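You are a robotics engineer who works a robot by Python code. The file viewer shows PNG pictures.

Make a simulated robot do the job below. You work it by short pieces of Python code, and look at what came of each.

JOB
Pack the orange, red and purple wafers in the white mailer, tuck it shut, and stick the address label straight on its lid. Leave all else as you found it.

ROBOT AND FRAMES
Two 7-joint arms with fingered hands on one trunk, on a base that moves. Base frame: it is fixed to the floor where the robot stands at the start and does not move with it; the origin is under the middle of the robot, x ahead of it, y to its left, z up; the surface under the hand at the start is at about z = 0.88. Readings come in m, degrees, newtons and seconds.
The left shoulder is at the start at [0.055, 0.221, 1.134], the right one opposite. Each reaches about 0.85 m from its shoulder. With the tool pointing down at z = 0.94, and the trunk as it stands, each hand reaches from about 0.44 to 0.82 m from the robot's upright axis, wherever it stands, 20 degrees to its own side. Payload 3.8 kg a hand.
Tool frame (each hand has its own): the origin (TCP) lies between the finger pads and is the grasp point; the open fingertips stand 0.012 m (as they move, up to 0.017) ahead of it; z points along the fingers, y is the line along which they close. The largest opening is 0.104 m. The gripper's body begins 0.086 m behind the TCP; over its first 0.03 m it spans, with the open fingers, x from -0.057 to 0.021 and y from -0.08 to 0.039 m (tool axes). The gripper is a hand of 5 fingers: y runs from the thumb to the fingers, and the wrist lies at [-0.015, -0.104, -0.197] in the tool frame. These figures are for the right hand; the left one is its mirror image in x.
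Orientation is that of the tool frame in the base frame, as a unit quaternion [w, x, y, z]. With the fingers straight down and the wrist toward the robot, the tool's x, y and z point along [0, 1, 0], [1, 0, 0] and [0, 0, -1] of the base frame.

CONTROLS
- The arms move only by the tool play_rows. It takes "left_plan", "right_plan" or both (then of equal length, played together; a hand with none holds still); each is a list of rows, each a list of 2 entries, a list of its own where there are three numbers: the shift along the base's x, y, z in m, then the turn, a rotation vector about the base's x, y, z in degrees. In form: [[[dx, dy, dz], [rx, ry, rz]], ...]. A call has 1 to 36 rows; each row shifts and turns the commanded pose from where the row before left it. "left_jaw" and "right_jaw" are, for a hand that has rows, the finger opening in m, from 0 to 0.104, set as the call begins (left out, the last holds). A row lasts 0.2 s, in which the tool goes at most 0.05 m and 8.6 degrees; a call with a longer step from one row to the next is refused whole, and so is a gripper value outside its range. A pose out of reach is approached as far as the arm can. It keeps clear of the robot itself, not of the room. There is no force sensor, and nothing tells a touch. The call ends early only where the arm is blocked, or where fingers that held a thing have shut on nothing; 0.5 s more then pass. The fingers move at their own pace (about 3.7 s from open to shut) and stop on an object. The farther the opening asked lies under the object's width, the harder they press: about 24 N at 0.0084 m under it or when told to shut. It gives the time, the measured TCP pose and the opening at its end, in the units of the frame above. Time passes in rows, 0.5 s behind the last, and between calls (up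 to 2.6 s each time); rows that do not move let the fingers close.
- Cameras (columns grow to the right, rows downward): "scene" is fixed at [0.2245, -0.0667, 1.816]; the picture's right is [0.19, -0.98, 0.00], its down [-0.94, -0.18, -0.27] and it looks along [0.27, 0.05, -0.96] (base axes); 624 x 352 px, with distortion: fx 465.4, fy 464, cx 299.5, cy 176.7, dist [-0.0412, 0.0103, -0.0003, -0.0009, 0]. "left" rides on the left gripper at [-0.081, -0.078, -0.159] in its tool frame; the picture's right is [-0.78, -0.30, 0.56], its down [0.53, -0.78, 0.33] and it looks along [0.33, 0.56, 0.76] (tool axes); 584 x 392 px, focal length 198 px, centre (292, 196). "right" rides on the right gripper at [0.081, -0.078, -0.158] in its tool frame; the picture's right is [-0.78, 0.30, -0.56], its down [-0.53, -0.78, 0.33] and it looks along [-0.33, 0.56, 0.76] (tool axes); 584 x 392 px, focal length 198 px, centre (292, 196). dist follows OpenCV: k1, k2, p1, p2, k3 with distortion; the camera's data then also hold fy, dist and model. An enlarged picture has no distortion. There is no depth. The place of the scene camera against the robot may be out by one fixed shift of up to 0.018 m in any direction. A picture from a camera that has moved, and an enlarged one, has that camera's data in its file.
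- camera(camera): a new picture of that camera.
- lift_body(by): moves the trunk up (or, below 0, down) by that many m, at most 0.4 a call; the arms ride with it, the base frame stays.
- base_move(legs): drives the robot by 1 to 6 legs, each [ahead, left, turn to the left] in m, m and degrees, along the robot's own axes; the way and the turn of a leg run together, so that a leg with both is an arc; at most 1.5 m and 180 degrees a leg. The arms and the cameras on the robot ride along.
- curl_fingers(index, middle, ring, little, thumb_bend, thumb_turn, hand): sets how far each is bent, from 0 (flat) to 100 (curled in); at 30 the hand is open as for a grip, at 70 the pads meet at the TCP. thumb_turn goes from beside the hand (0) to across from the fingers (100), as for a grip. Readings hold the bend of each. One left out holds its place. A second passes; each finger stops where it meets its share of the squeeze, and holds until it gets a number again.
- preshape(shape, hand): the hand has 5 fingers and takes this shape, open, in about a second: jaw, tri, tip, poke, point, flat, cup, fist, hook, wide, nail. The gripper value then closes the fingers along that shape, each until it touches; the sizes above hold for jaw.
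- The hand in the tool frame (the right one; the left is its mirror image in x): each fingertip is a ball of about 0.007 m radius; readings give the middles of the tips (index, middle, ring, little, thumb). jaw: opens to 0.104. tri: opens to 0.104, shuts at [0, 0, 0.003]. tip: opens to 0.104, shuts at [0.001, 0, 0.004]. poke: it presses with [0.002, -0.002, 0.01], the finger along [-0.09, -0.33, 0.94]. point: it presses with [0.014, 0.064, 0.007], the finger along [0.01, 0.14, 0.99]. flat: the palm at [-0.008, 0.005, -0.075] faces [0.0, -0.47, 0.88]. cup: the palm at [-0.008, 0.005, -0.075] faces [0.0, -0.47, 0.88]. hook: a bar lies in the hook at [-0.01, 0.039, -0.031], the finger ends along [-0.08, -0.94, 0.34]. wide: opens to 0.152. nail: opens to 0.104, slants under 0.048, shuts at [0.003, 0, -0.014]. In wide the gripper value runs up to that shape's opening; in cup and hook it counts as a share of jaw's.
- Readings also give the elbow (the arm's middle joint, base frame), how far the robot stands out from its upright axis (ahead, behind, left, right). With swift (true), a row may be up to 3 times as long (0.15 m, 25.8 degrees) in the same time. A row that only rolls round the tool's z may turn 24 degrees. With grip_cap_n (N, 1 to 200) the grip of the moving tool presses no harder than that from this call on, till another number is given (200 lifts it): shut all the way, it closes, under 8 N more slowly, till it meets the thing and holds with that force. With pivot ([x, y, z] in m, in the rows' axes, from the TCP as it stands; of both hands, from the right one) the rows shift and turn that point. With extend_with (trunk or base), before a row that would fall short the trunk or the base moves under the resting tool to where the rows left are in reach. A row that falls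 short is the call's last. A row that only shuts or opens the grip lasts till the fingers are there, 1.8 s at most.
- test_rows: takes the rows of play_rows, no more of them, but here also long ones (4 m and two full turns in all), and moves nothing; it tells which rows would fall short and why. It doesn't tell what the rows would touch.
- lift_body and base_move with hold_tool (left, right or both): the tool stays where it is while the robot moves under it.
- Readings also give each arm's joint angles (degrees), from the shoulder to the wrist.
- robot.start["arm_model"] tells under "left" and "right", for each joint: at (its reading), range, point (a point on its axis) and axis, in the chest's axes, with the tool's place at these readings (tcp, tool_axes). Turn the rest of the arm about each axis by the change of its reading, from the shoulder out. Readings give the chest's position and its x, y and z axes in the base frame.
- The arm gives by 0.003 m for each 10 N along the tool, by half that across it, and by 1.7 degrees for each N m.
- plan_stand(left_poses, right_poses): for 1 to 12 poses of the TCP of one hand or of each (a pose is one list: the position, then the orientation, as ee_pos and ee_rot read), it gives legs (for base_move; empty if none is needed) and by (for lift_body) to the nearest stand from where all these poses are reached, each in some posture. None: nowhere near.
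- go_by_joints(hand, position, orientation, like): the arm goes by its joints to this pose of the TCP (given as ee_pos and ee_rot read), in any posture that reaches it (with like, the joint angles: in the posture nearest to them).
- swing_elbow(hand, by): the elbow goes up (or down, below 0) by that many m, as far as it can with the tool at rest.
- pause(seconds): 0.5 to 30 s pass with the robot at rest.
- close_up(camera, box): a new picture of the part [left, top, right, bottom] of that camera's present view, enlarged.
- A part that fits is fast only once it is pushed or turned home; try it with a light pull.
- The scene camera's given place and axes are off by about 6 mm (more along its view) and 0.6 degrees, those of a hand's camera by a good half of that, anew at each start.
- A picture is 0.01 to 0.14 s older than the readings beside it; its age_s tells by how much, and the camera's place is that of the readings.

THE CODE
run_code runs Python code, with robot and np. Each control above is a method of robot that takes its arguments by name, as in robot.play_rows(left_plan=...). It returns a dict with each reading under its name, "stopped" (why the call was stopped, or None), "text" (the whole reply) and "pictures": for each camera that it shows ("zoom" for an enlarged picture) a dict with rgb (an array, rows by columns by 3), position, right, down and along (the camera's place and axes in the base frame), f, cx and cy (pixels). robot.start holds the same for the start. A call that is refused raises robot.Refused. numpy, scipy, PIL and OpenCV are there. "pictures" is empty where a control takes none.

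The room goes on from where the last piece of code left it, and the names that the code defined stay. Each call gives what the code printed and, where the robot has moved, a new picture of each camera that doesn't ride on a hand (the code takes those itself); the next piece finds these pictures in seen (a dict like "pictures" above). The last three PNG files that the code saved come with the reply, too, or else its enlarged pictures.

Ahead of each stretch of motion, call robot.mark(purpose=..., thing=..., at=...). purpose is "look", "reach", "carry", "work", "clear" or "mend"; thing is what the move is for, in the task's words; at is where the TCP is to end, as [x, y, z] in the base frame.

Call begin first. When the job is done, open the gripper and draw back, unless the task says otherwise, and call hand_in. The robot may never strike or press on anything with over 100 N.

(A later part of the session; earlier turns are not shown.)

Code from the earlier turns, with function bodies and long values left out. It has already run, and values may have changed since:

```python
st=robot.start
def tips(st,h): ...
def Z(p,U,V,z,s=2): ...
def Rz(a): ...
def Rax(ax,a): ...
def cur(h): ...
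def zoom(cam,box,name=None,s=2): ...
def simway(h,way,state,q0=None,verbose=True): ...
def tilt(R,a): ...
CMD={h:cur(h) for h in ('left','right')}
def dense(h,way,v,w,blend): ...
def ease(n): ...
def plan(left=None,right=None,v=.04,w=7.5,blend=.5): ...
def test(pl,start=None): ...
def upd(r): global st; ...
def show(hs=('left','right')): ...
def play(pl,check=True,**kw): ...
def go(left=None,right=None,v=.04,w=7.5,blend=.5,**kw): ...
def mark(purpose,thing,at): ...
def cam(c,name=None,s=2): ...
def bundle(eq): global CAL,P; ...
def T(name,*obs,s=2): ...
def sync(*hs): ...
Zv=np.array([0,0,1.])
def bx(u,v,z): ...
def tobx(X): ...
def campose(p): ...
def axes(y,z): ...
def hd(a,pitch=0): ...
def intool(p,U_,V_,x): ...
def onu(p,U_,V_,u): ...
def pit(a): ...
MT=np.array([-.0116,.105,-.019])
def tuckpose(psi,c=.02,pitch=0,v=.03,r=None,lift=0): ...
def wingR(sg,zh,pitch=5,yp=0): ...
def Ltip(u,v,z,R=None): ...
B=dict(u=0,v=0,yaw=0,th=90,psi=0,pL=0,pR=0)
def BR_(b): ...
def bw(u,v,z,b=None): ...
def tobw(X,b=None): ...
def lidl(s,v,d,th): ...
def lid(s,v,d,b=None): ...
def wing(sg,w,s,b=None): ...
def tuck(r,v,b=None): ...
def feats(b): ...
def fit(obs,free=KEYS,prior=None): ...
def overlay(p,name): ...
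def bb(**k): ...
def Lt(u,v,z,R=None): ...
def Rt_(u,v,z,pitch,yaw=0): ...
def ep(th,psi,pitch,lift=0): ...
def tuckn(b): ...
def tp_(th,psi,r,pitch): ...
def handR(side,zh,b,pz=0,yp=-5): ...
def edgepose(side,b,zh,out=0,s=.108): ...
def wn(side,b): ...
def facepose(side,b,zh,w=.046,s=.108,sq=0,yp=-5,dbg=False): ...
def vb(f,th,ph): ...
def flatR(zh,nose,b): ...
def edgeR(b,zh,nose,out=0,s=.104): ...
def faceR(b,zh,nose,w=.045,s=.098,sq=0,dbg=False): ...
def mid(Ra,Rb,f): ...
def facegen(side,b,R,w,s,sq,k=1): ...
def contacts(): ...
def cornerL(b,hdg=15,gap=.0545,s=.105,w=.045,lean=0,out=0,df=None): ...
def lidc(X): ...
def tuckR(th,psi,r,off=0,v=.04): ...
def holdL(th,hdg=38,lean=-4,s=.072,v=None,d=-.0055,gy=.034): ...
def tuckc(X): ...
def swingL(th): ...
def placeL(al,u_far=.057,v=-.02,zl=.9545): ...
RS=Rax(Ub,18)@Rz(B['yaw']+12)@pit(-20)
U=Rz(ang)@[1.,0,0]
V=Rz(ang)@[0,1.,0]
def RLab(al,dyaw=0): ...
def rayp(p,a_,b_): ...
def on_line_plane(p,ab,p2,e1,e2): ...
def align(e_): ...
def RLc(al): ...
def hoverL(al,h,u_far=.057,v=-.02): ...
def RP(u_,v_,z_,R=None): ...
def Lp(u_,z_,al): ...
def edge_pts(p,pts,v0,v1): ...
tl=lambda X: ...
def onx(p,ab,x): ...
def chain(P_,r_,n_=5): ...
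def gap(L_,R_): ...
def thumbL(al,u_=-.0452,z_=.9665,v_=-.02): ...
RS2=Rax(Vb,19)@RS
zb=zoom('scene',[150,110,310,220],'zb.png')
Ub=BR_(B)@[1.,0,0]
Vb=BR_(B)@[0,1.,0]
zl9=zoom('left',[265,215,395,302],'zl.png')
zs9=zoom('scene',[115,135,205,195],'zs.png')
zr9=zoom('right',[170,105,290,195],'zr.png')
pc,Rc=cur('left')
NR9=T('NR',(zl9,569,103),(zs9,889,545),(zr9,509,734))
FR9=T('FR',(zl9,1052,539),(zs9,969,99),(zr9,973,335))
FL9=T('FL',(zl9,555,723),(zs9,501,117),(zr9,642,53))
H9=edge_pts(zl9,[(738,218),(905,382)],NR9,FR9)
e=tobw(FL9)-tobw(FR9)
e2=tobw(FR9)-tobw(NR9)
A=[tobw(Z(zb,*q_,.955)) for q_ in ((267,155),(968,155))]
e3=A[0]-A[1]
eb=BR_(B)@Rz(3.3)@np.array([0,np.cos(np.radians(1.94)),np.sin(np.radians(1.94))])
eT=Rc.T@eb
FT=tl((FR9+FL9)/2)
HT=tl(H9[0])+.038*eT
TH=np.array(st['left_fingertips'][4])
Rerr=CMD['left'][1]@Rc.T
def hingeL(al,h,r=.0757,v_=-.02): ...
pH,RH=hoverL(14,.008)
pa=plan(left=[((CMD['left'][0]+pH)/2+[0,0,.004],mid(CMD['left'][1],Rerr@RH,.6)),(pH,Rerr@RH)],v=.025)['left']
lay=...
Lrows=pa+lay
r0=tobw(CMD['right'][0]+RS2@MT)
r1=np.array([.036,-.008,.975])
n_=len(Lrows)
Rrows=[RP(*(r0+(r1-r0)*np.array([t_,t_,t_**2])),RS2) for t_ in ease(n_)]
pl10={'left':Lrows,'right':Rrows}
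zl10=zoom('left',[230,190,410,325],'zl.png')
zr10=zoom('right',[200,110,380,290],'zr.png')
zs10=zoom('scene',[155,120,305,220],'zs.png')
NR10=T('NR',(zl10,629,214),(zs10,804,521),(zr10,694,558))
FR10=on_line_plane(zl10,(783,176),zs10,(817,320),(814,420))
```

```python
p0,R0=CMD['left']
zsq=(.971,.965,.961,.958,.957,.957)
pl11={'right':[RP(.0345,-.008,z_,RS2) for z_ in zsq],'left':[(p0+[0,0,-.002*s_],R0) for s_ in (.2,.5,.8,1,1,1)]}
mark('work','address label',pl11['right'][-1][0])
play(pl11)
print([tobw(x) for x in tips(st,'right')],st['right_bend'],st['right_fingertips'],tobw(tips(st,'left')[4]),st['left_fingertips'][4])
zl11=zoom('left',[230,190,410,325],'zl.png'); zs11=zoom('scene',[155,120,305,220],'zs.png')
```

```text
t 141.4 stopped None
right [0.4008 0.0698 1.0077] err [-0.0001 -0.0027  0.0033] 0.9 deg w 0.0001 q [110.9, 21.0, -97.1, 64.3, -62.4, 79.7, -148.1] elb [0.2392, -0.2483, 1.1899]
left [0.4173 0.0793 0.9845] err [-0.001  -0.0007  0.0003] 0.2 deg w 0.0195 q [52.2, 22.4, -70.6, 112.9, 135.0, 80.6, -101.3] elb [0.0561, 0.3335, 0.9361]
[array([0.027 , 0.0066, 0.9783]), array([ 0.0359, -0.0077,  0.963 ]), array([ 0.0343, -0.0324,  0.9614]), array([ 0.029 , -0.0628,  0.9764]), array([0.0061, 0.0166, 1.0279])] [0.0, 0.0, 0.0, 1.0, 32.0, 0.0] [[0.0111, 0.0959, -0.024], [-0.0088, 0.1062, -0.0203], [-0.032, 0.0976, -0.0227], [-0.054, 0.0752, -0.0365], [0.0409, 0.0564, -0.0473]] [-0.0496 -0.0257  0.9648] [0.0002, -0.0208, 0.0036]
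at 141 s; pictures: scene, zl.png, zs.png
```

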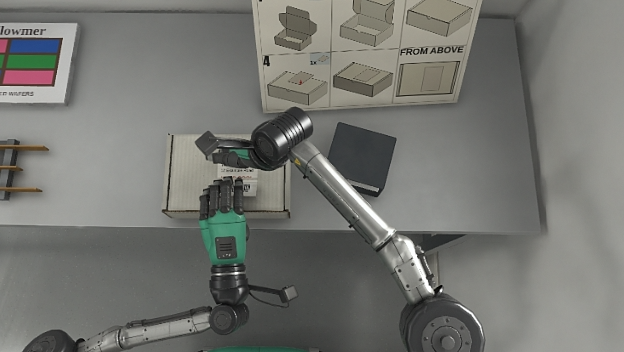

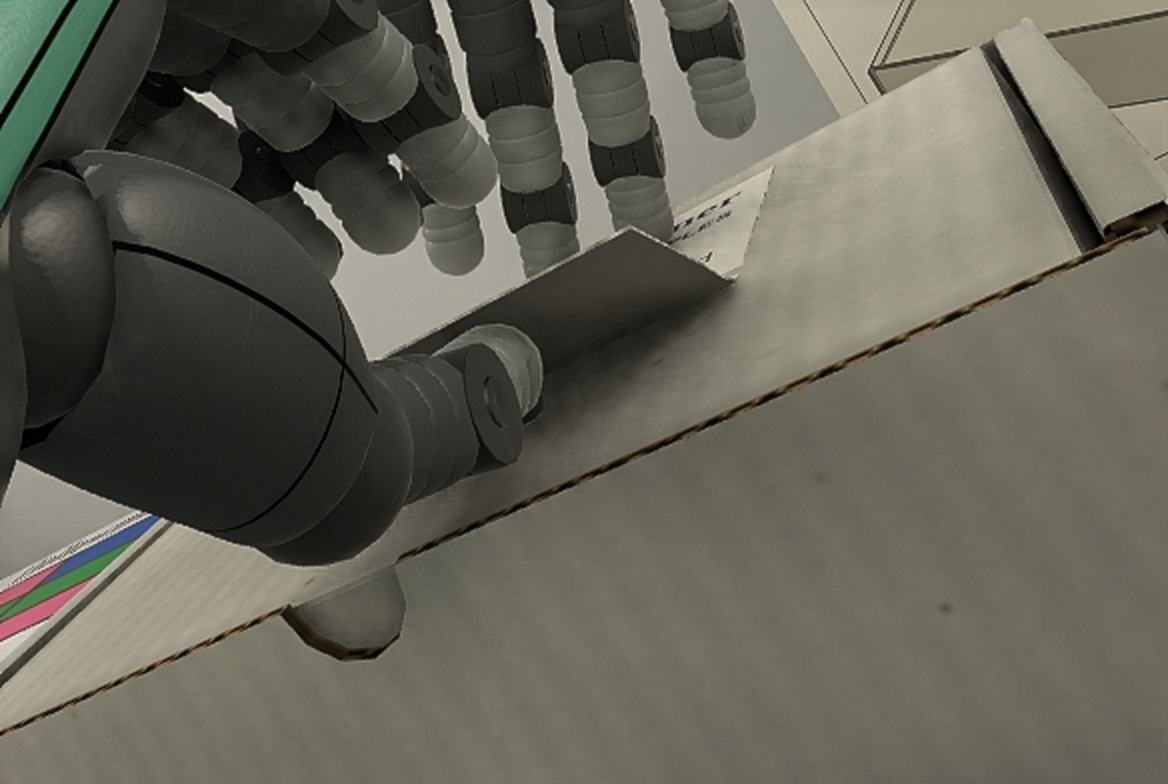

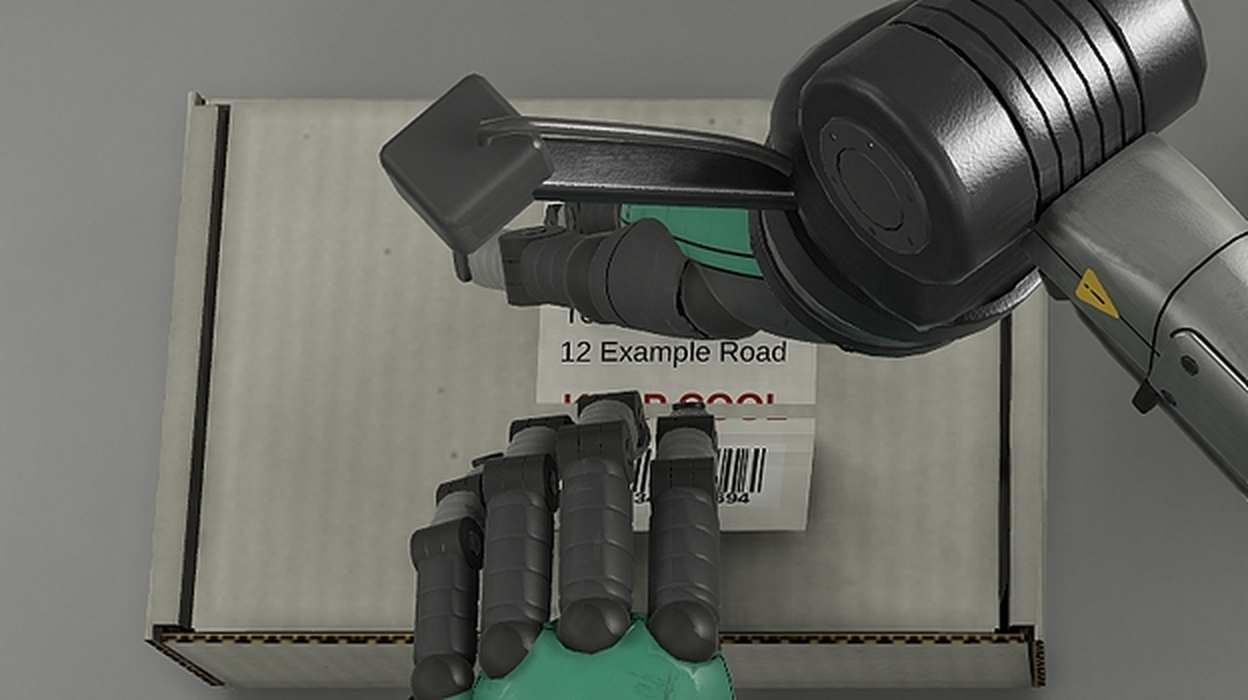

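```python
p0,R0=CMD['left']
nrm=np.sin(np.radians(36))*Ub+np.cos(np.radians(36))*Zv
piv=p0+R0@np.array([0,-.020,.0033])+.007*nrm
def rollL(dg,sh=(0,0,0)):
    Rr=Rax(Vb,dg); return piv+Rr@(p0-piv)+BR_(B)@np.array(sh),Rr@R0
pl12={'left':[rollL(dg) for dg in (2,6,11,16,21,24,25)]}
print(test(pl12),[round(gap(L_,CMD['right'])*1000) for L_ in pl12['left']],tobw(pl12['left'][-1][0]+pl12['left'][-1][1]@TH))
simway('left',[pl12['left'][-1],rollL(40)],st)
mark('work','address label',pl12['left'][-1][0])
play(pl12)
print(tobw(tips(st,'left')[4]),st['left_fingertips'][4],st['left_bend'])
zl12=zoom('left',[230,170,410,305],'zl.png'); zr12=zoom('right',[200,110,380,290],'zr.png'); zs12=zoom('scene',[155,120,305,220],'zs.png')
```

```text
every row is in reach [27, 25, 22, 18, 15, 14, 13] [-0.0502 -0.0256  0.9683]
[0.423 0.081 0.982] q [  47.   10.  -50.  112.  158.   87. -129.] err 0.000 elb [0.06 0.27 0.92] wr [0.23 0.05 1.09]
[0.426 0.081 0.979] q [  42.   -9.  -33.  106.  157.   92. -151.] err 0.000 elb [0.06 0.18 0.91] wr [0.26 0.05 1.13]
t 144.0 stopped None
left [0.4225 0.0802 0.9811] err [-0.001  -0.0008 -0.0005] 0.3 deg w 0.0164 q [51.5, 13.3, -54.2, 112.4, 162.0, 88.1, -124.0] elb [0.0715, 0.2939, 0.934]
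[-0.0474 -0.0263  0.9688] [-0.0006, -0.0157, 0.0041] [63.0, 64.0, 64.0, 64.0, 64.0, 100.0]
at 144 s; pictures: scene, zl.png, zr.png, zs.png
```

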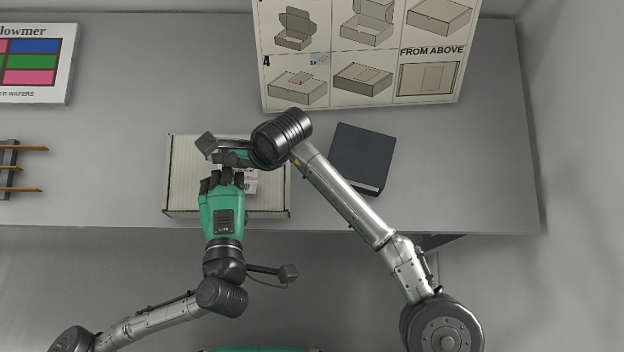

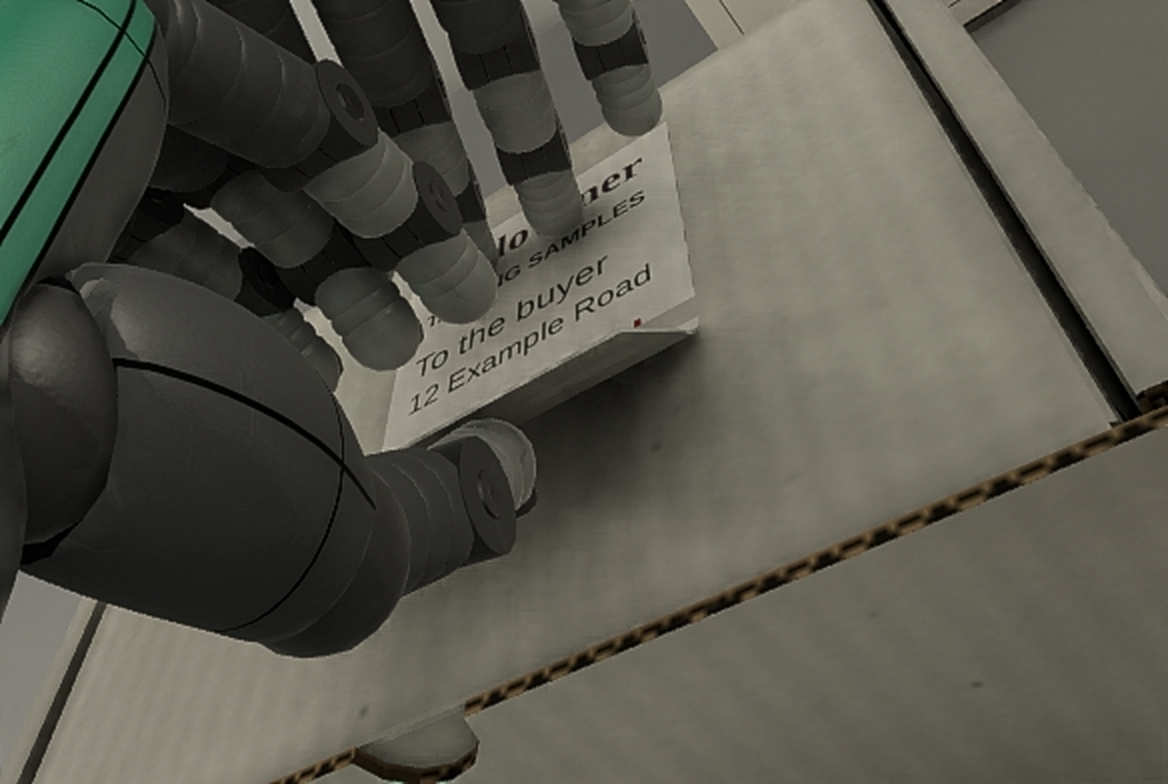

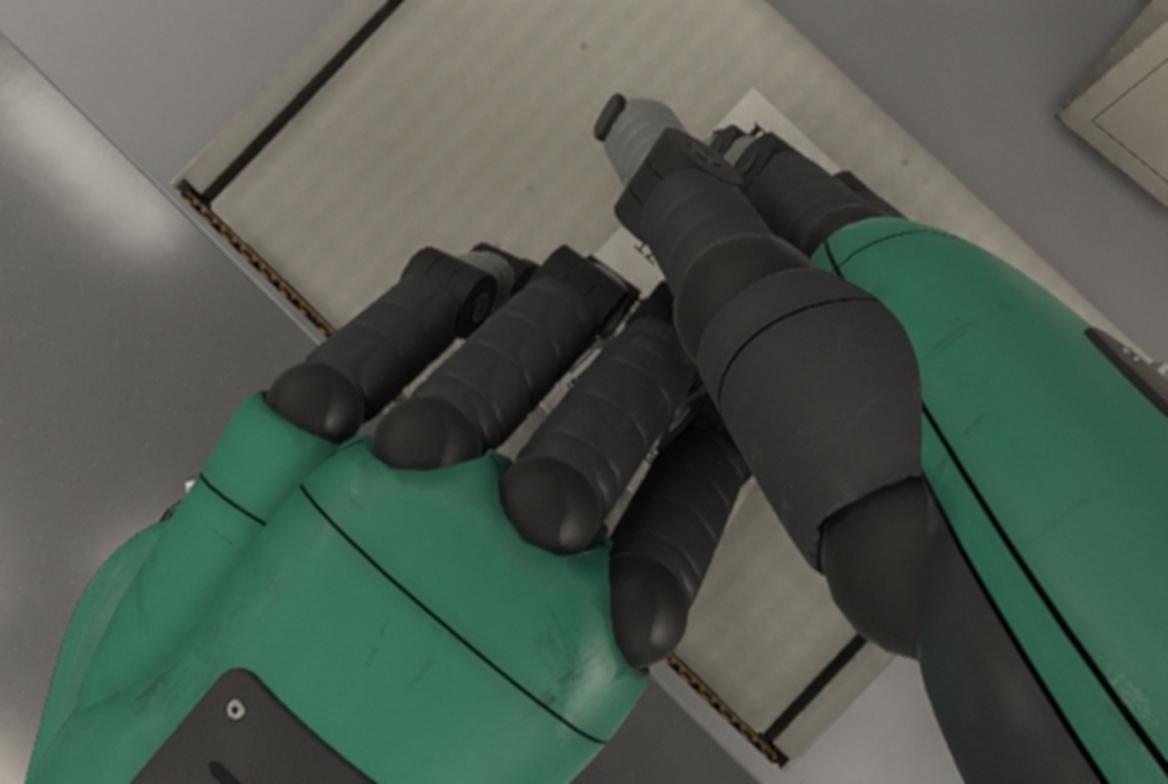

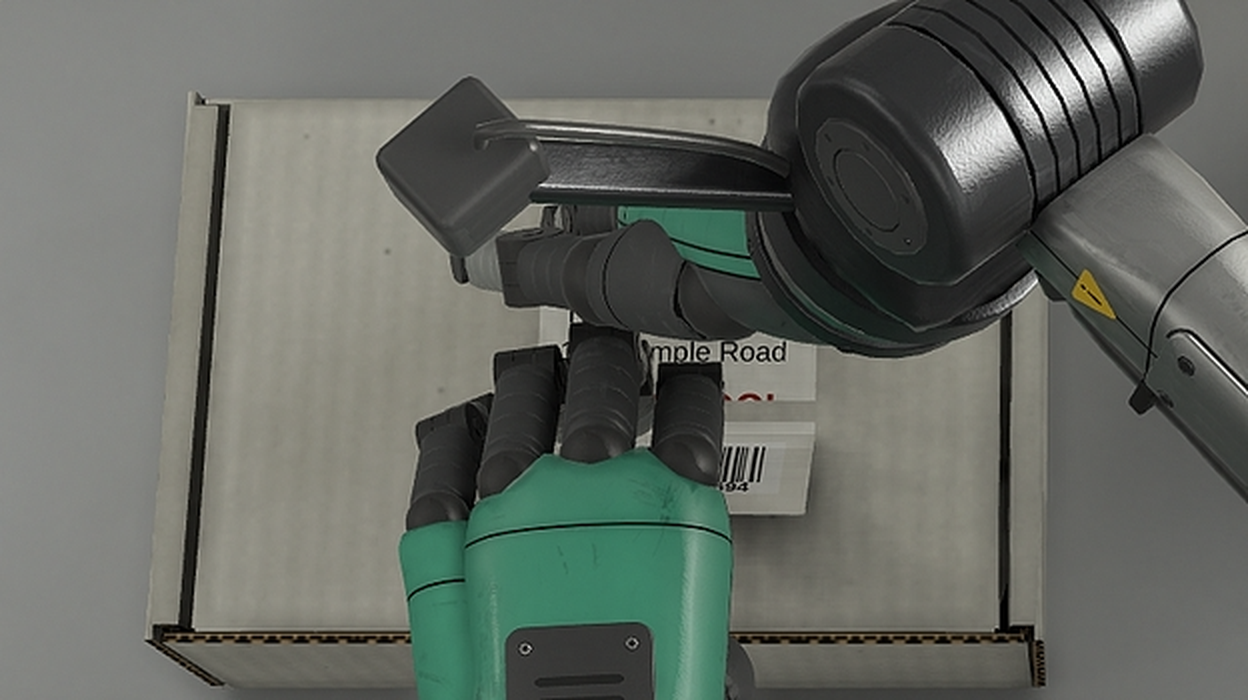

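```python
pl13={'left':[rollL(25,(-.008*s_,0,-.003*s_)) for s_ in (.2,.5,.8,1)]}
print(test(pl13))
mark('work','address label',pl13['left'][-1][0])
play(pl13)
print(tobw(tips(st,'left')[4]),st['left_fingertips'][4],st['left_bend'],[tobw(x) for x in tips(st,'right')[1:3]],cur('right')[0]-CMD['right'][0])
zl13=zoom('left',[230,170,410,305],'zl.png'); zs13=zoom('scene',[155,120,305,220],'zs.png')
```

```text
every row is in reach
t 145.2 stopped None
left [0.4161 0.0794 0.9788] err [ 0.0005 -0.0001  0.0002] 0.3 deg w 0.0164 q [50.7, 13.7, -54.6, 113.6, 161.4, 88.7, -123.7] elb [0.0702, 0.2925, 0.9331]
[-0.0538 -0.0259  0.9665] [-0.0006, -0.0157, 0.0041] [63.0, 64.0, 64.0, 64.0, 64.0, 100.0] [array([ 0.0357, -0.0096,  0.9628]), array([ 0.0355, -0.0324,  0.9622])] [-0.0002 -0.0022  0.0035]
at 145 s; pictures: scene, zl.png, zs.png
```

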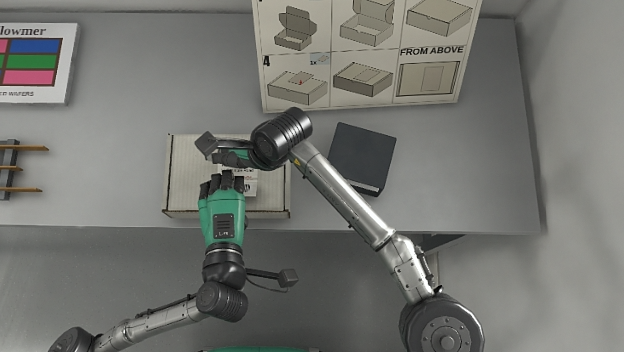

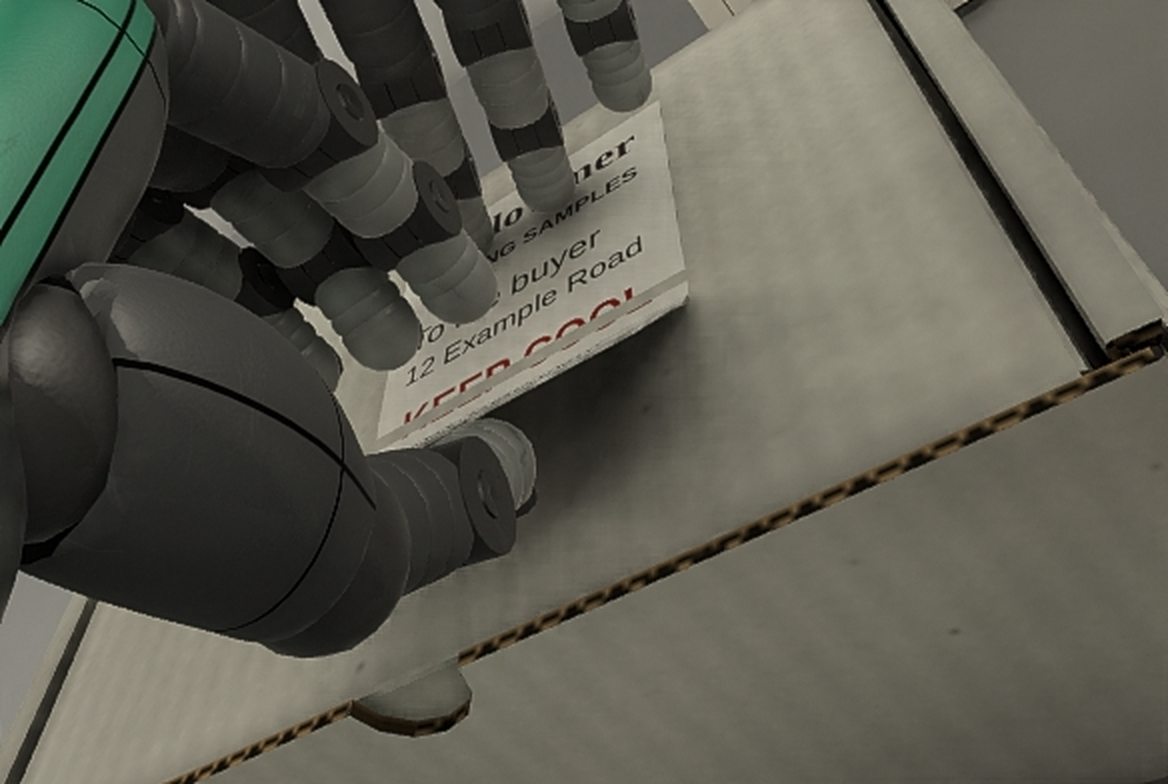

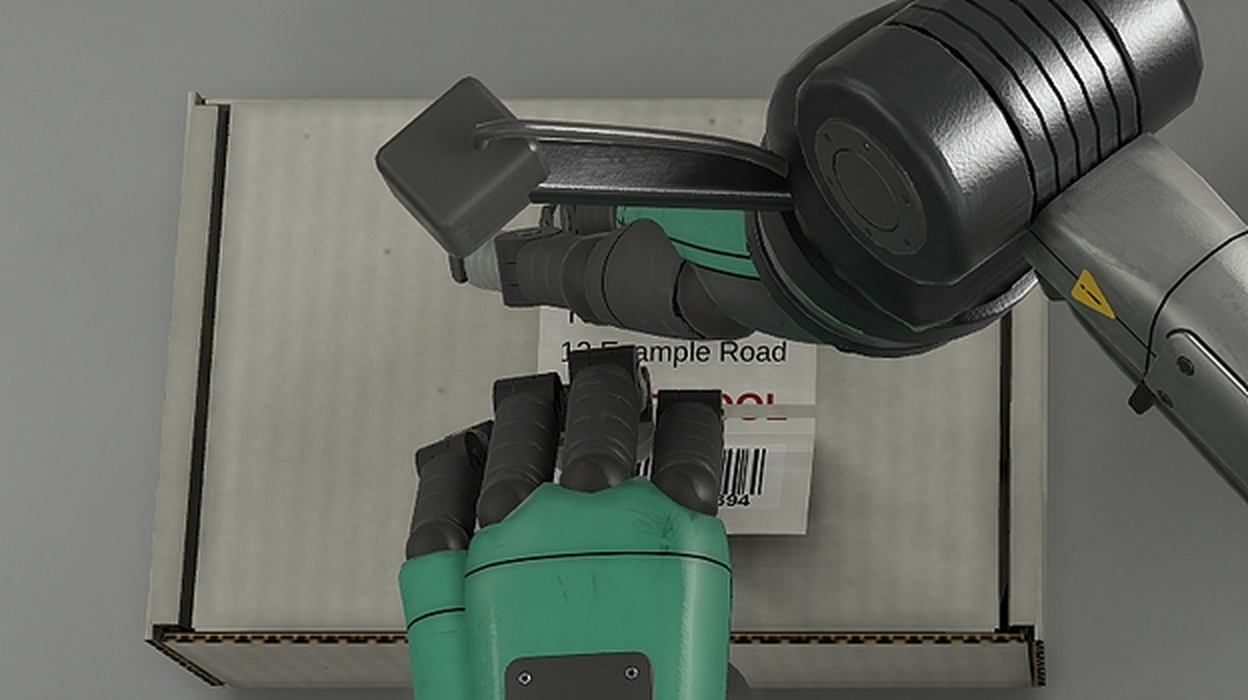

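```python
pl14={'left':[rollL(dg,(du,0,dz)) for dg,du,dz in ((25,-.010,-.003),(25,-.014,-.003),(25,-.019,-.0025),(24.5,-.025,-.002),(23.5,-.030,-.001),(23,-.033,-.001))]}
mark('clear','address label',pl14['left'][-1][0])
play(pl14)
print(tobw(tips(st,'left')[4]),st['left_fingertips'][4])
zl14=zoom('left',[230,150,430,300],'zl.png'); zs14=zoom('scene',[155,120,305,220],'zs.png')
```

```text
t 146.9 stopped None
left [0.3909 0.0769 0.98  ] err [ 0.0002  0.0021 -0.0009] 0.1 deg w 0.0164 q [45.3, 12.8, -53.9, 118.9, 155.2, 89.8, -126.1] elb [0.049, 0.2853, 0.9095]
[-0.0787 -0.0237  0.9674] [-0.0006, -0.0157, 0.0041]
at 147 s; pictures: scene, zl.png, zs.png
```

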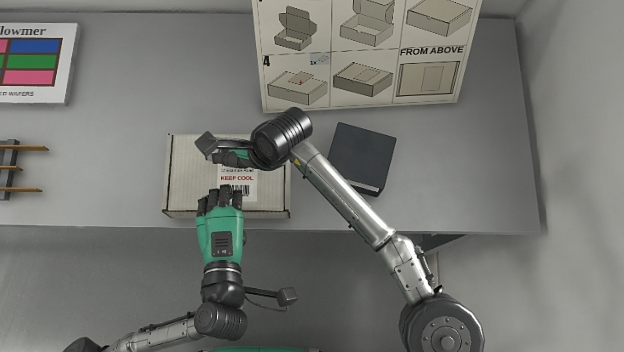

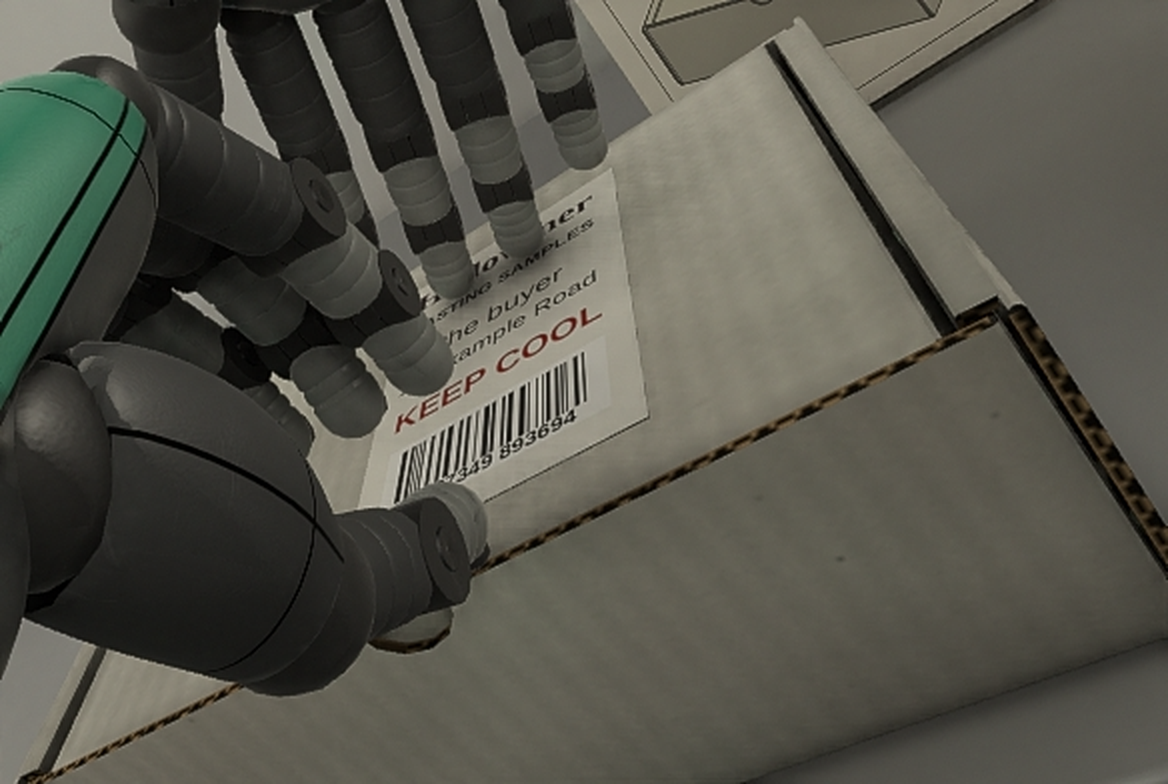

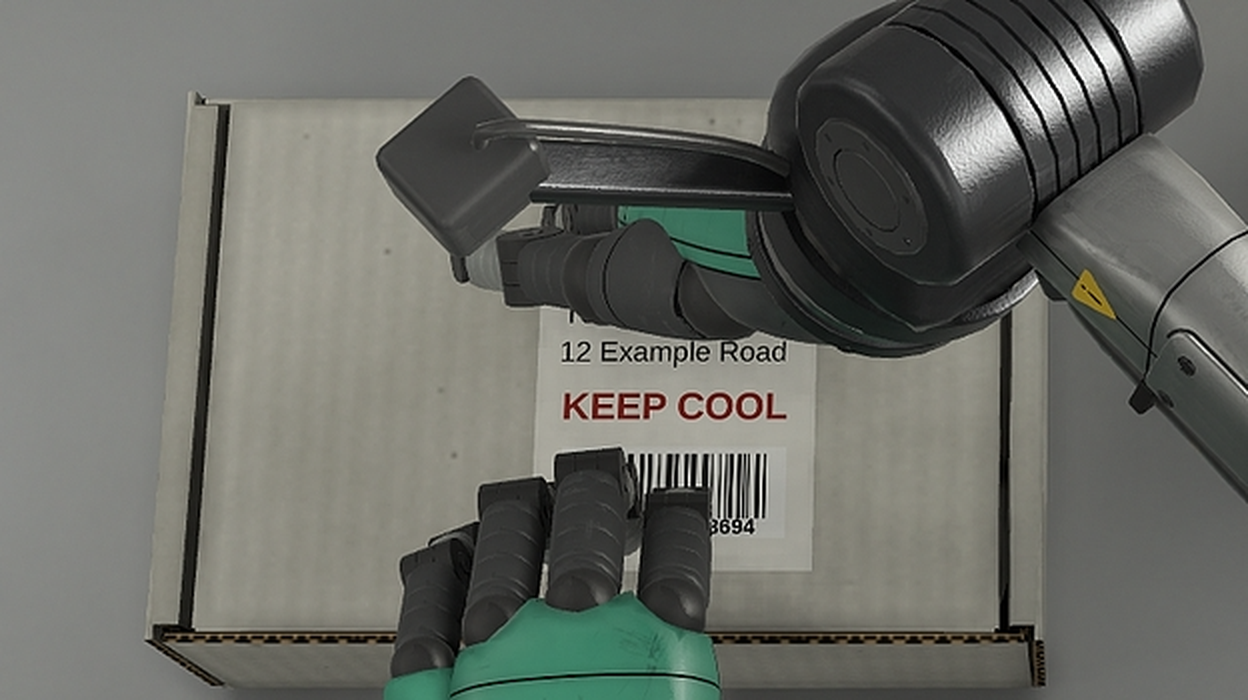

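```python
FI=np.array([.002,.015,.004])
def LF(u_,v_,z_,al): 
    R=RLab(al); return bw(u_,v_,z_)-R@FI,R
print(tobw(CMD['left'][0]+CMD['left'][1]@FI))
Lr=plan(left=[LF(-.093,-.012,.978,38),LF(-.093,-.002,.945,28),LF(-.0875,0,.935,25)],v=.02,w=6)['left']
for L_ in Lr: print(tobw(L_[0]+L_[1]@FI),tobw(L_[0]+L_[1]@TH))
def zp(u_): return .9575+(u_-.045)*(.0017/.09)
def rub(pts,step=.011):
    pts=np.array(pts); s_=np.r_[0,np.cumsum(np.linalg.norm(np.diff(pts,axis=0),axis=1))]; n_=int(np.ceil(s_[-1]/step))
    return [RP(u_,v_,zp(u_),RS2) for u_,v_ in zip(*[np.interp(np.linspace(0,s_[-1],n_+1)[1:],s_,pts[:,j]) for j in (0,1)])]
mark('reach','white mailer',Lr[-1][0])
play({'left':Lr})
Rr_=rub([(.0345,-.008),(.045,.002),(.044,.009),(-.046,.009)])
print(len(Rr_),[round(gap(Lr[-1],R_)*1000) for R_ in Rr_])
mark('work','address label',Rr_[-1][0])
play({'right':Rr_})
print([tobw(x) for x in tips(st,'right')],[tobw(x) for x in tips(st,'left')])
zl15=cam('left','l.png'); zr15=zoom('right',[200,70,420,290],'zr.png'); zs15=zoom('scene',[155,120,305,220],'zs.png')
```

```text
[-0.0548 -0.0218  0.9866]
[-0.0584 -0.0209  0.9858] [-0.0862 -0.0245  0.9655]
[-0.0668 -0.0187  0.9839] [-0.0934 -0.0219  0.962 ]
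[-0.0789 -0.0156  0.9811] [-0.1035 -0.0183  0.957 ]
[-0.0891 -0.0122  0.9763] [-0.1116 -0.0145  0.9501]
[-0.0927 -0.008   0.9647] [-0.113  -0.0102  0.9367]
[-0.092  -0.0036  0.9496] [-0.11   -0.0058  0.9202]
[-0.0892 -0.001   0.9393] [-0.1056 -0.0032  0.9089]
[-0.0875 -0.      0.935 ] [-0.1032 -0.0022  0.9042]
t 149.0 stopped None
left [0.3575 0.0914 0.9229] err [-0.0011 -0.0003 -0.0002] 0.2 deg w 0.0164 q [30.2, 27.7, -66.0, 116.9, 111.3, 69.8, -94.9] elb [-0.0388, 0.343, 0.8856]
11 [111, 113, 105, 95, 86, 76, 67, 58, 49, 39, 30]
t 151.6 stopped None
right [0.3174 0.0747 1.006 ] err [-0.0012  0.0004  0.0028] 0.8 deg w 0.0001 q [113.9, 30.2, -98.0, 89.2, -64.3, 73.6, -133.6] elb [0.2276, -0.2954, 1.2013]
[array([-0.0539,  0.0266,  0.9765]), array([-0.0438,  0.0109,  0.9604]), array([-0.0467, -0.0135,  0.9603]), array([-0.0522, -0.0428,  0.9745]), array([-0.0747,  0.0367,  1.0261])] [array([-0.0873, -0.0074,  0.935 ]), array([-0.0879,  0.0096,  0.9341]), array([-0.091 ,  0.0261,  0.9357]), array([-0.1012,  0.0421,  0.9425]), array([-0.1004, -0.0017,  0.9065])]
at 152 s; pictures: scene, l.png, zr.png, zs.png
```

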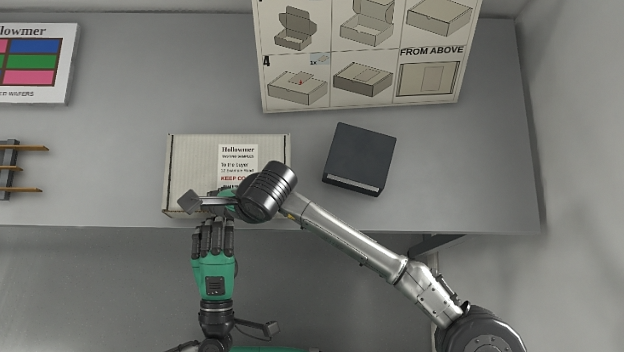

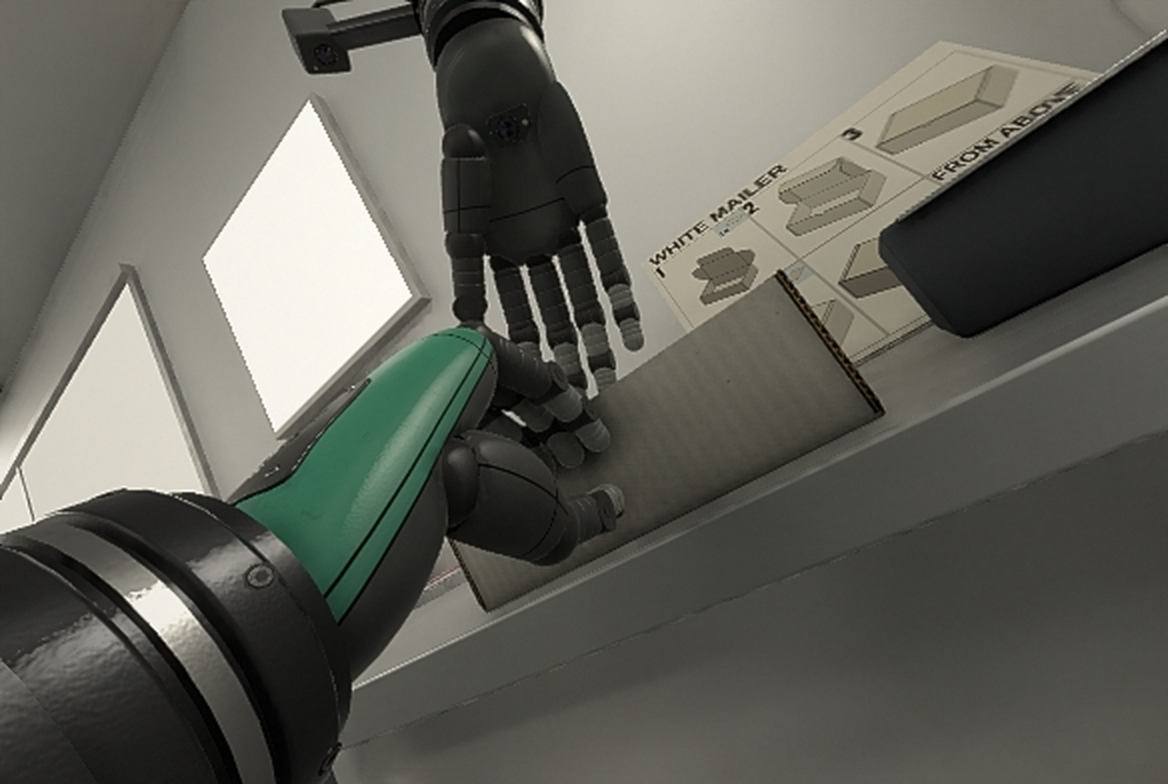

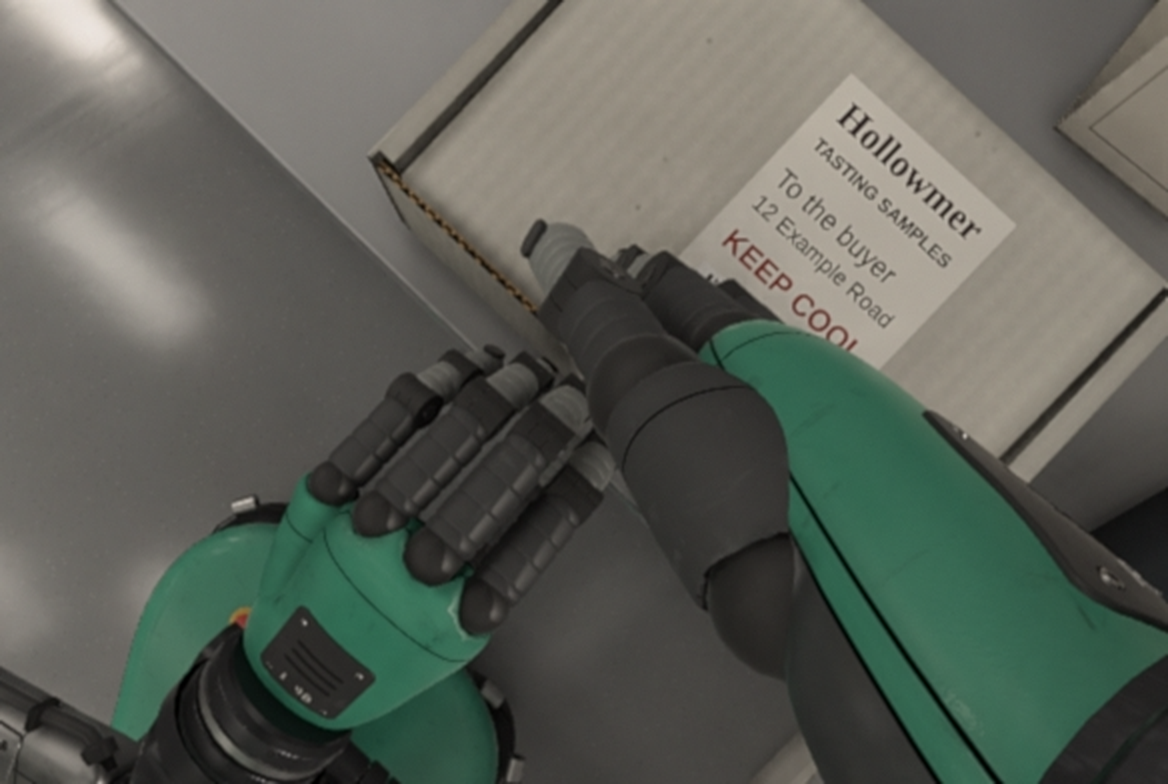

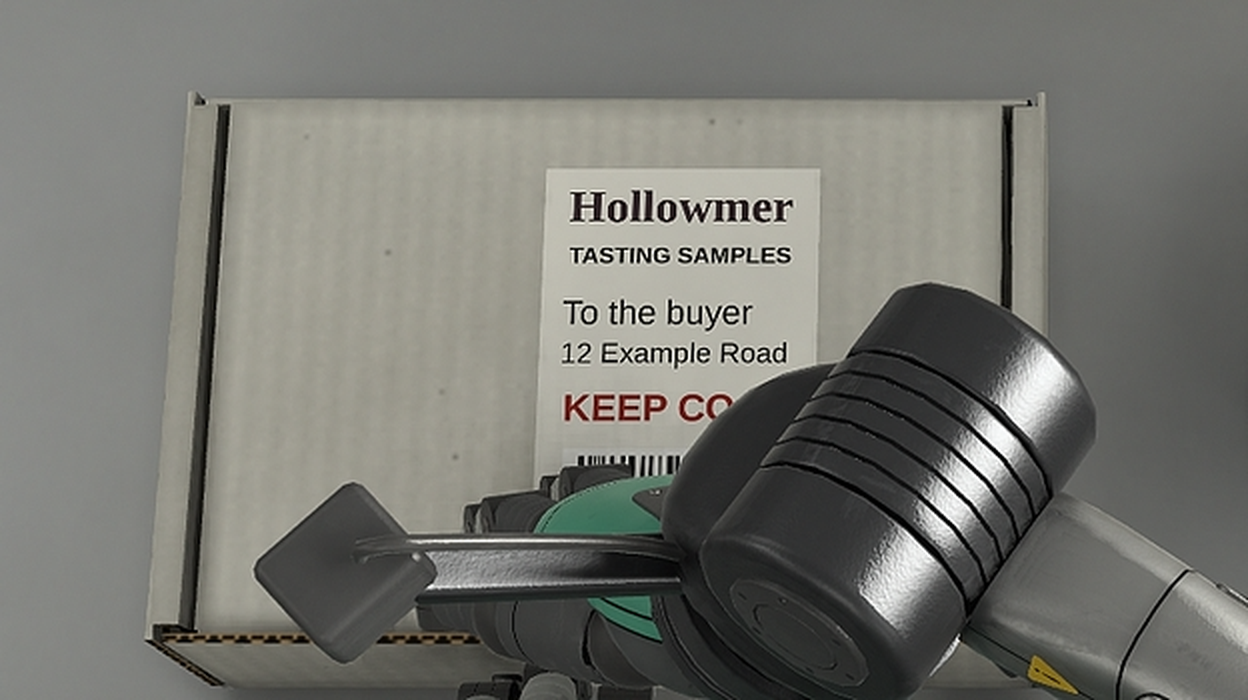

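```python
Rr_=rub([(-.046,.009),(-.047,-.022),(-.042,-.027),(.046,-.027)])
mark('work','address label',Rr_[-1][0])
play({'right':Rr_})
print([tobw(x) for x in tips(st,'right')[1:3]])
zs16a=zoom('scene',[155,110,305,220],'zs0.png')
RE=Rz(-22)@RS
pEnd=RP(-.06,-.21,1.09,RE)
plR=plan(right=[RP(.044,-.029,1.005,RS2),pEnd],v=.035)
print(len(plR['right']),test(plR))
mark('clear','address label',pEnd[0])
play(plR)
zs16=zoom('scene',[155,110,305,220],'zs.png'); pr16=cam('right','r.png')
```

```text
t 154.5 stopped None
right [0.4133 0.0546 1.0076] err [-0.0024 -0.0014  0.0026] 0.8 deg w 0.0001 q [110.5, 21.4, -97.2, 61.1, -61.9, 81.3, -151.5] elb [0.2358, -0.2503, 1.1881]
[array([ 0.0466, -0.0261,  0.9609]), array([ 0.0443, -0.0494,  0.9621])]
9 every row is in reach
t 156.6 stopped None
right [ 0.3272 -0.1058  1.106 ] err [-0.0004  0.0003  0.0021] 0.3 deg w 0.0001 q [131.9, 66.9, -96.1, 116.2, -76.1, 80.0, -119.7] elb [0.1141, -0.4503, 1.2072]
at 157 s; pictures: scene, zs0.png, zs.png, r.png
```

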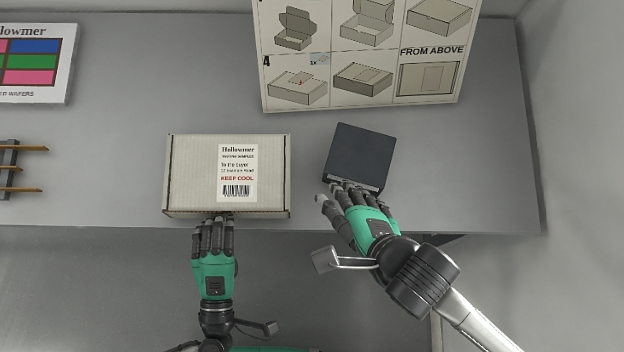

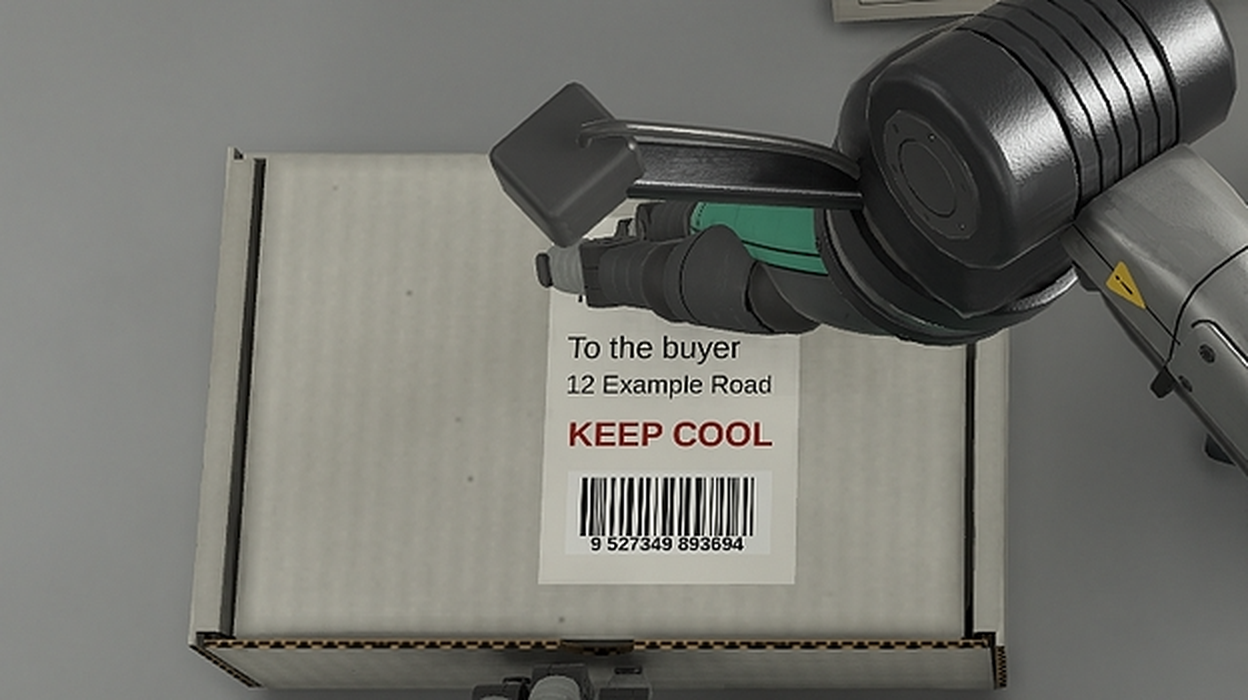

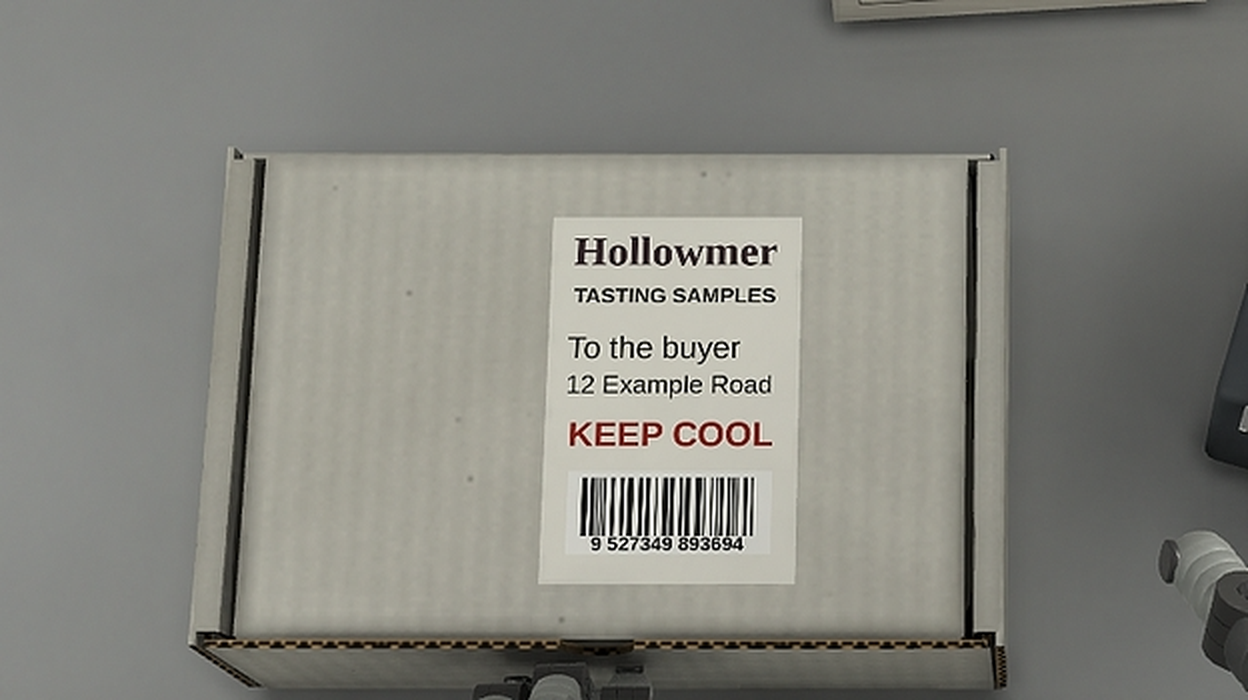

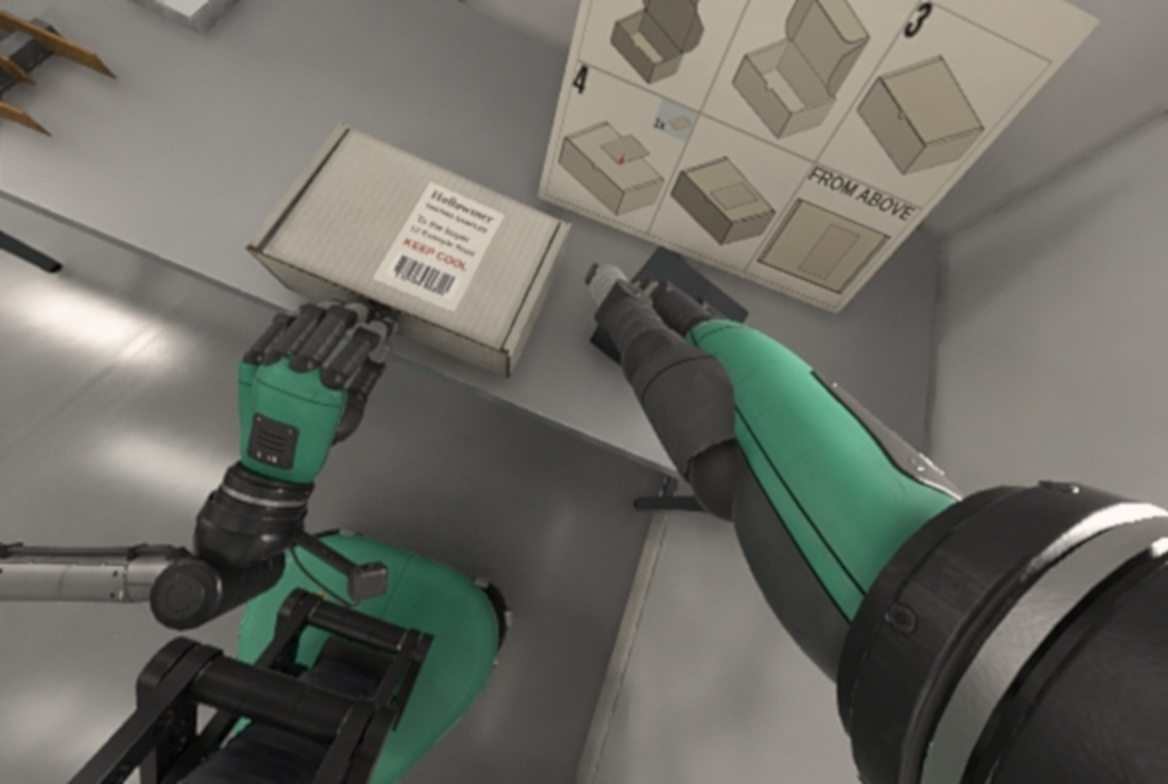

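```python
p0,R0=CMD['left']
pl17={'left':[(p0+(.0385*U-.001*V)*s_,R0) for s_ in (.08,.25,.48,.72,.92,1)]}
mark('mend','white mailer',pl17['left'][-1][0])
play(pl17)
zs17=zoom('scene',[150,110,310,220],'zs.png'); zr17=zoom('right',[110,30,320,190],'zr.png')
```

```text
t 158.9 stopped None
left [0.3972 0.0963 0.9231] err [ 0.0005 -0.001   0.    ] 0.1 deg w 0.0164 q [33.5, 25.2, -63.5, 111.0, 114.0, 66.2, -93.9] elb [-0.0213, 0.3372, 0.8885]
at 159 s; pictures: scene, zs.png, zr.png
```

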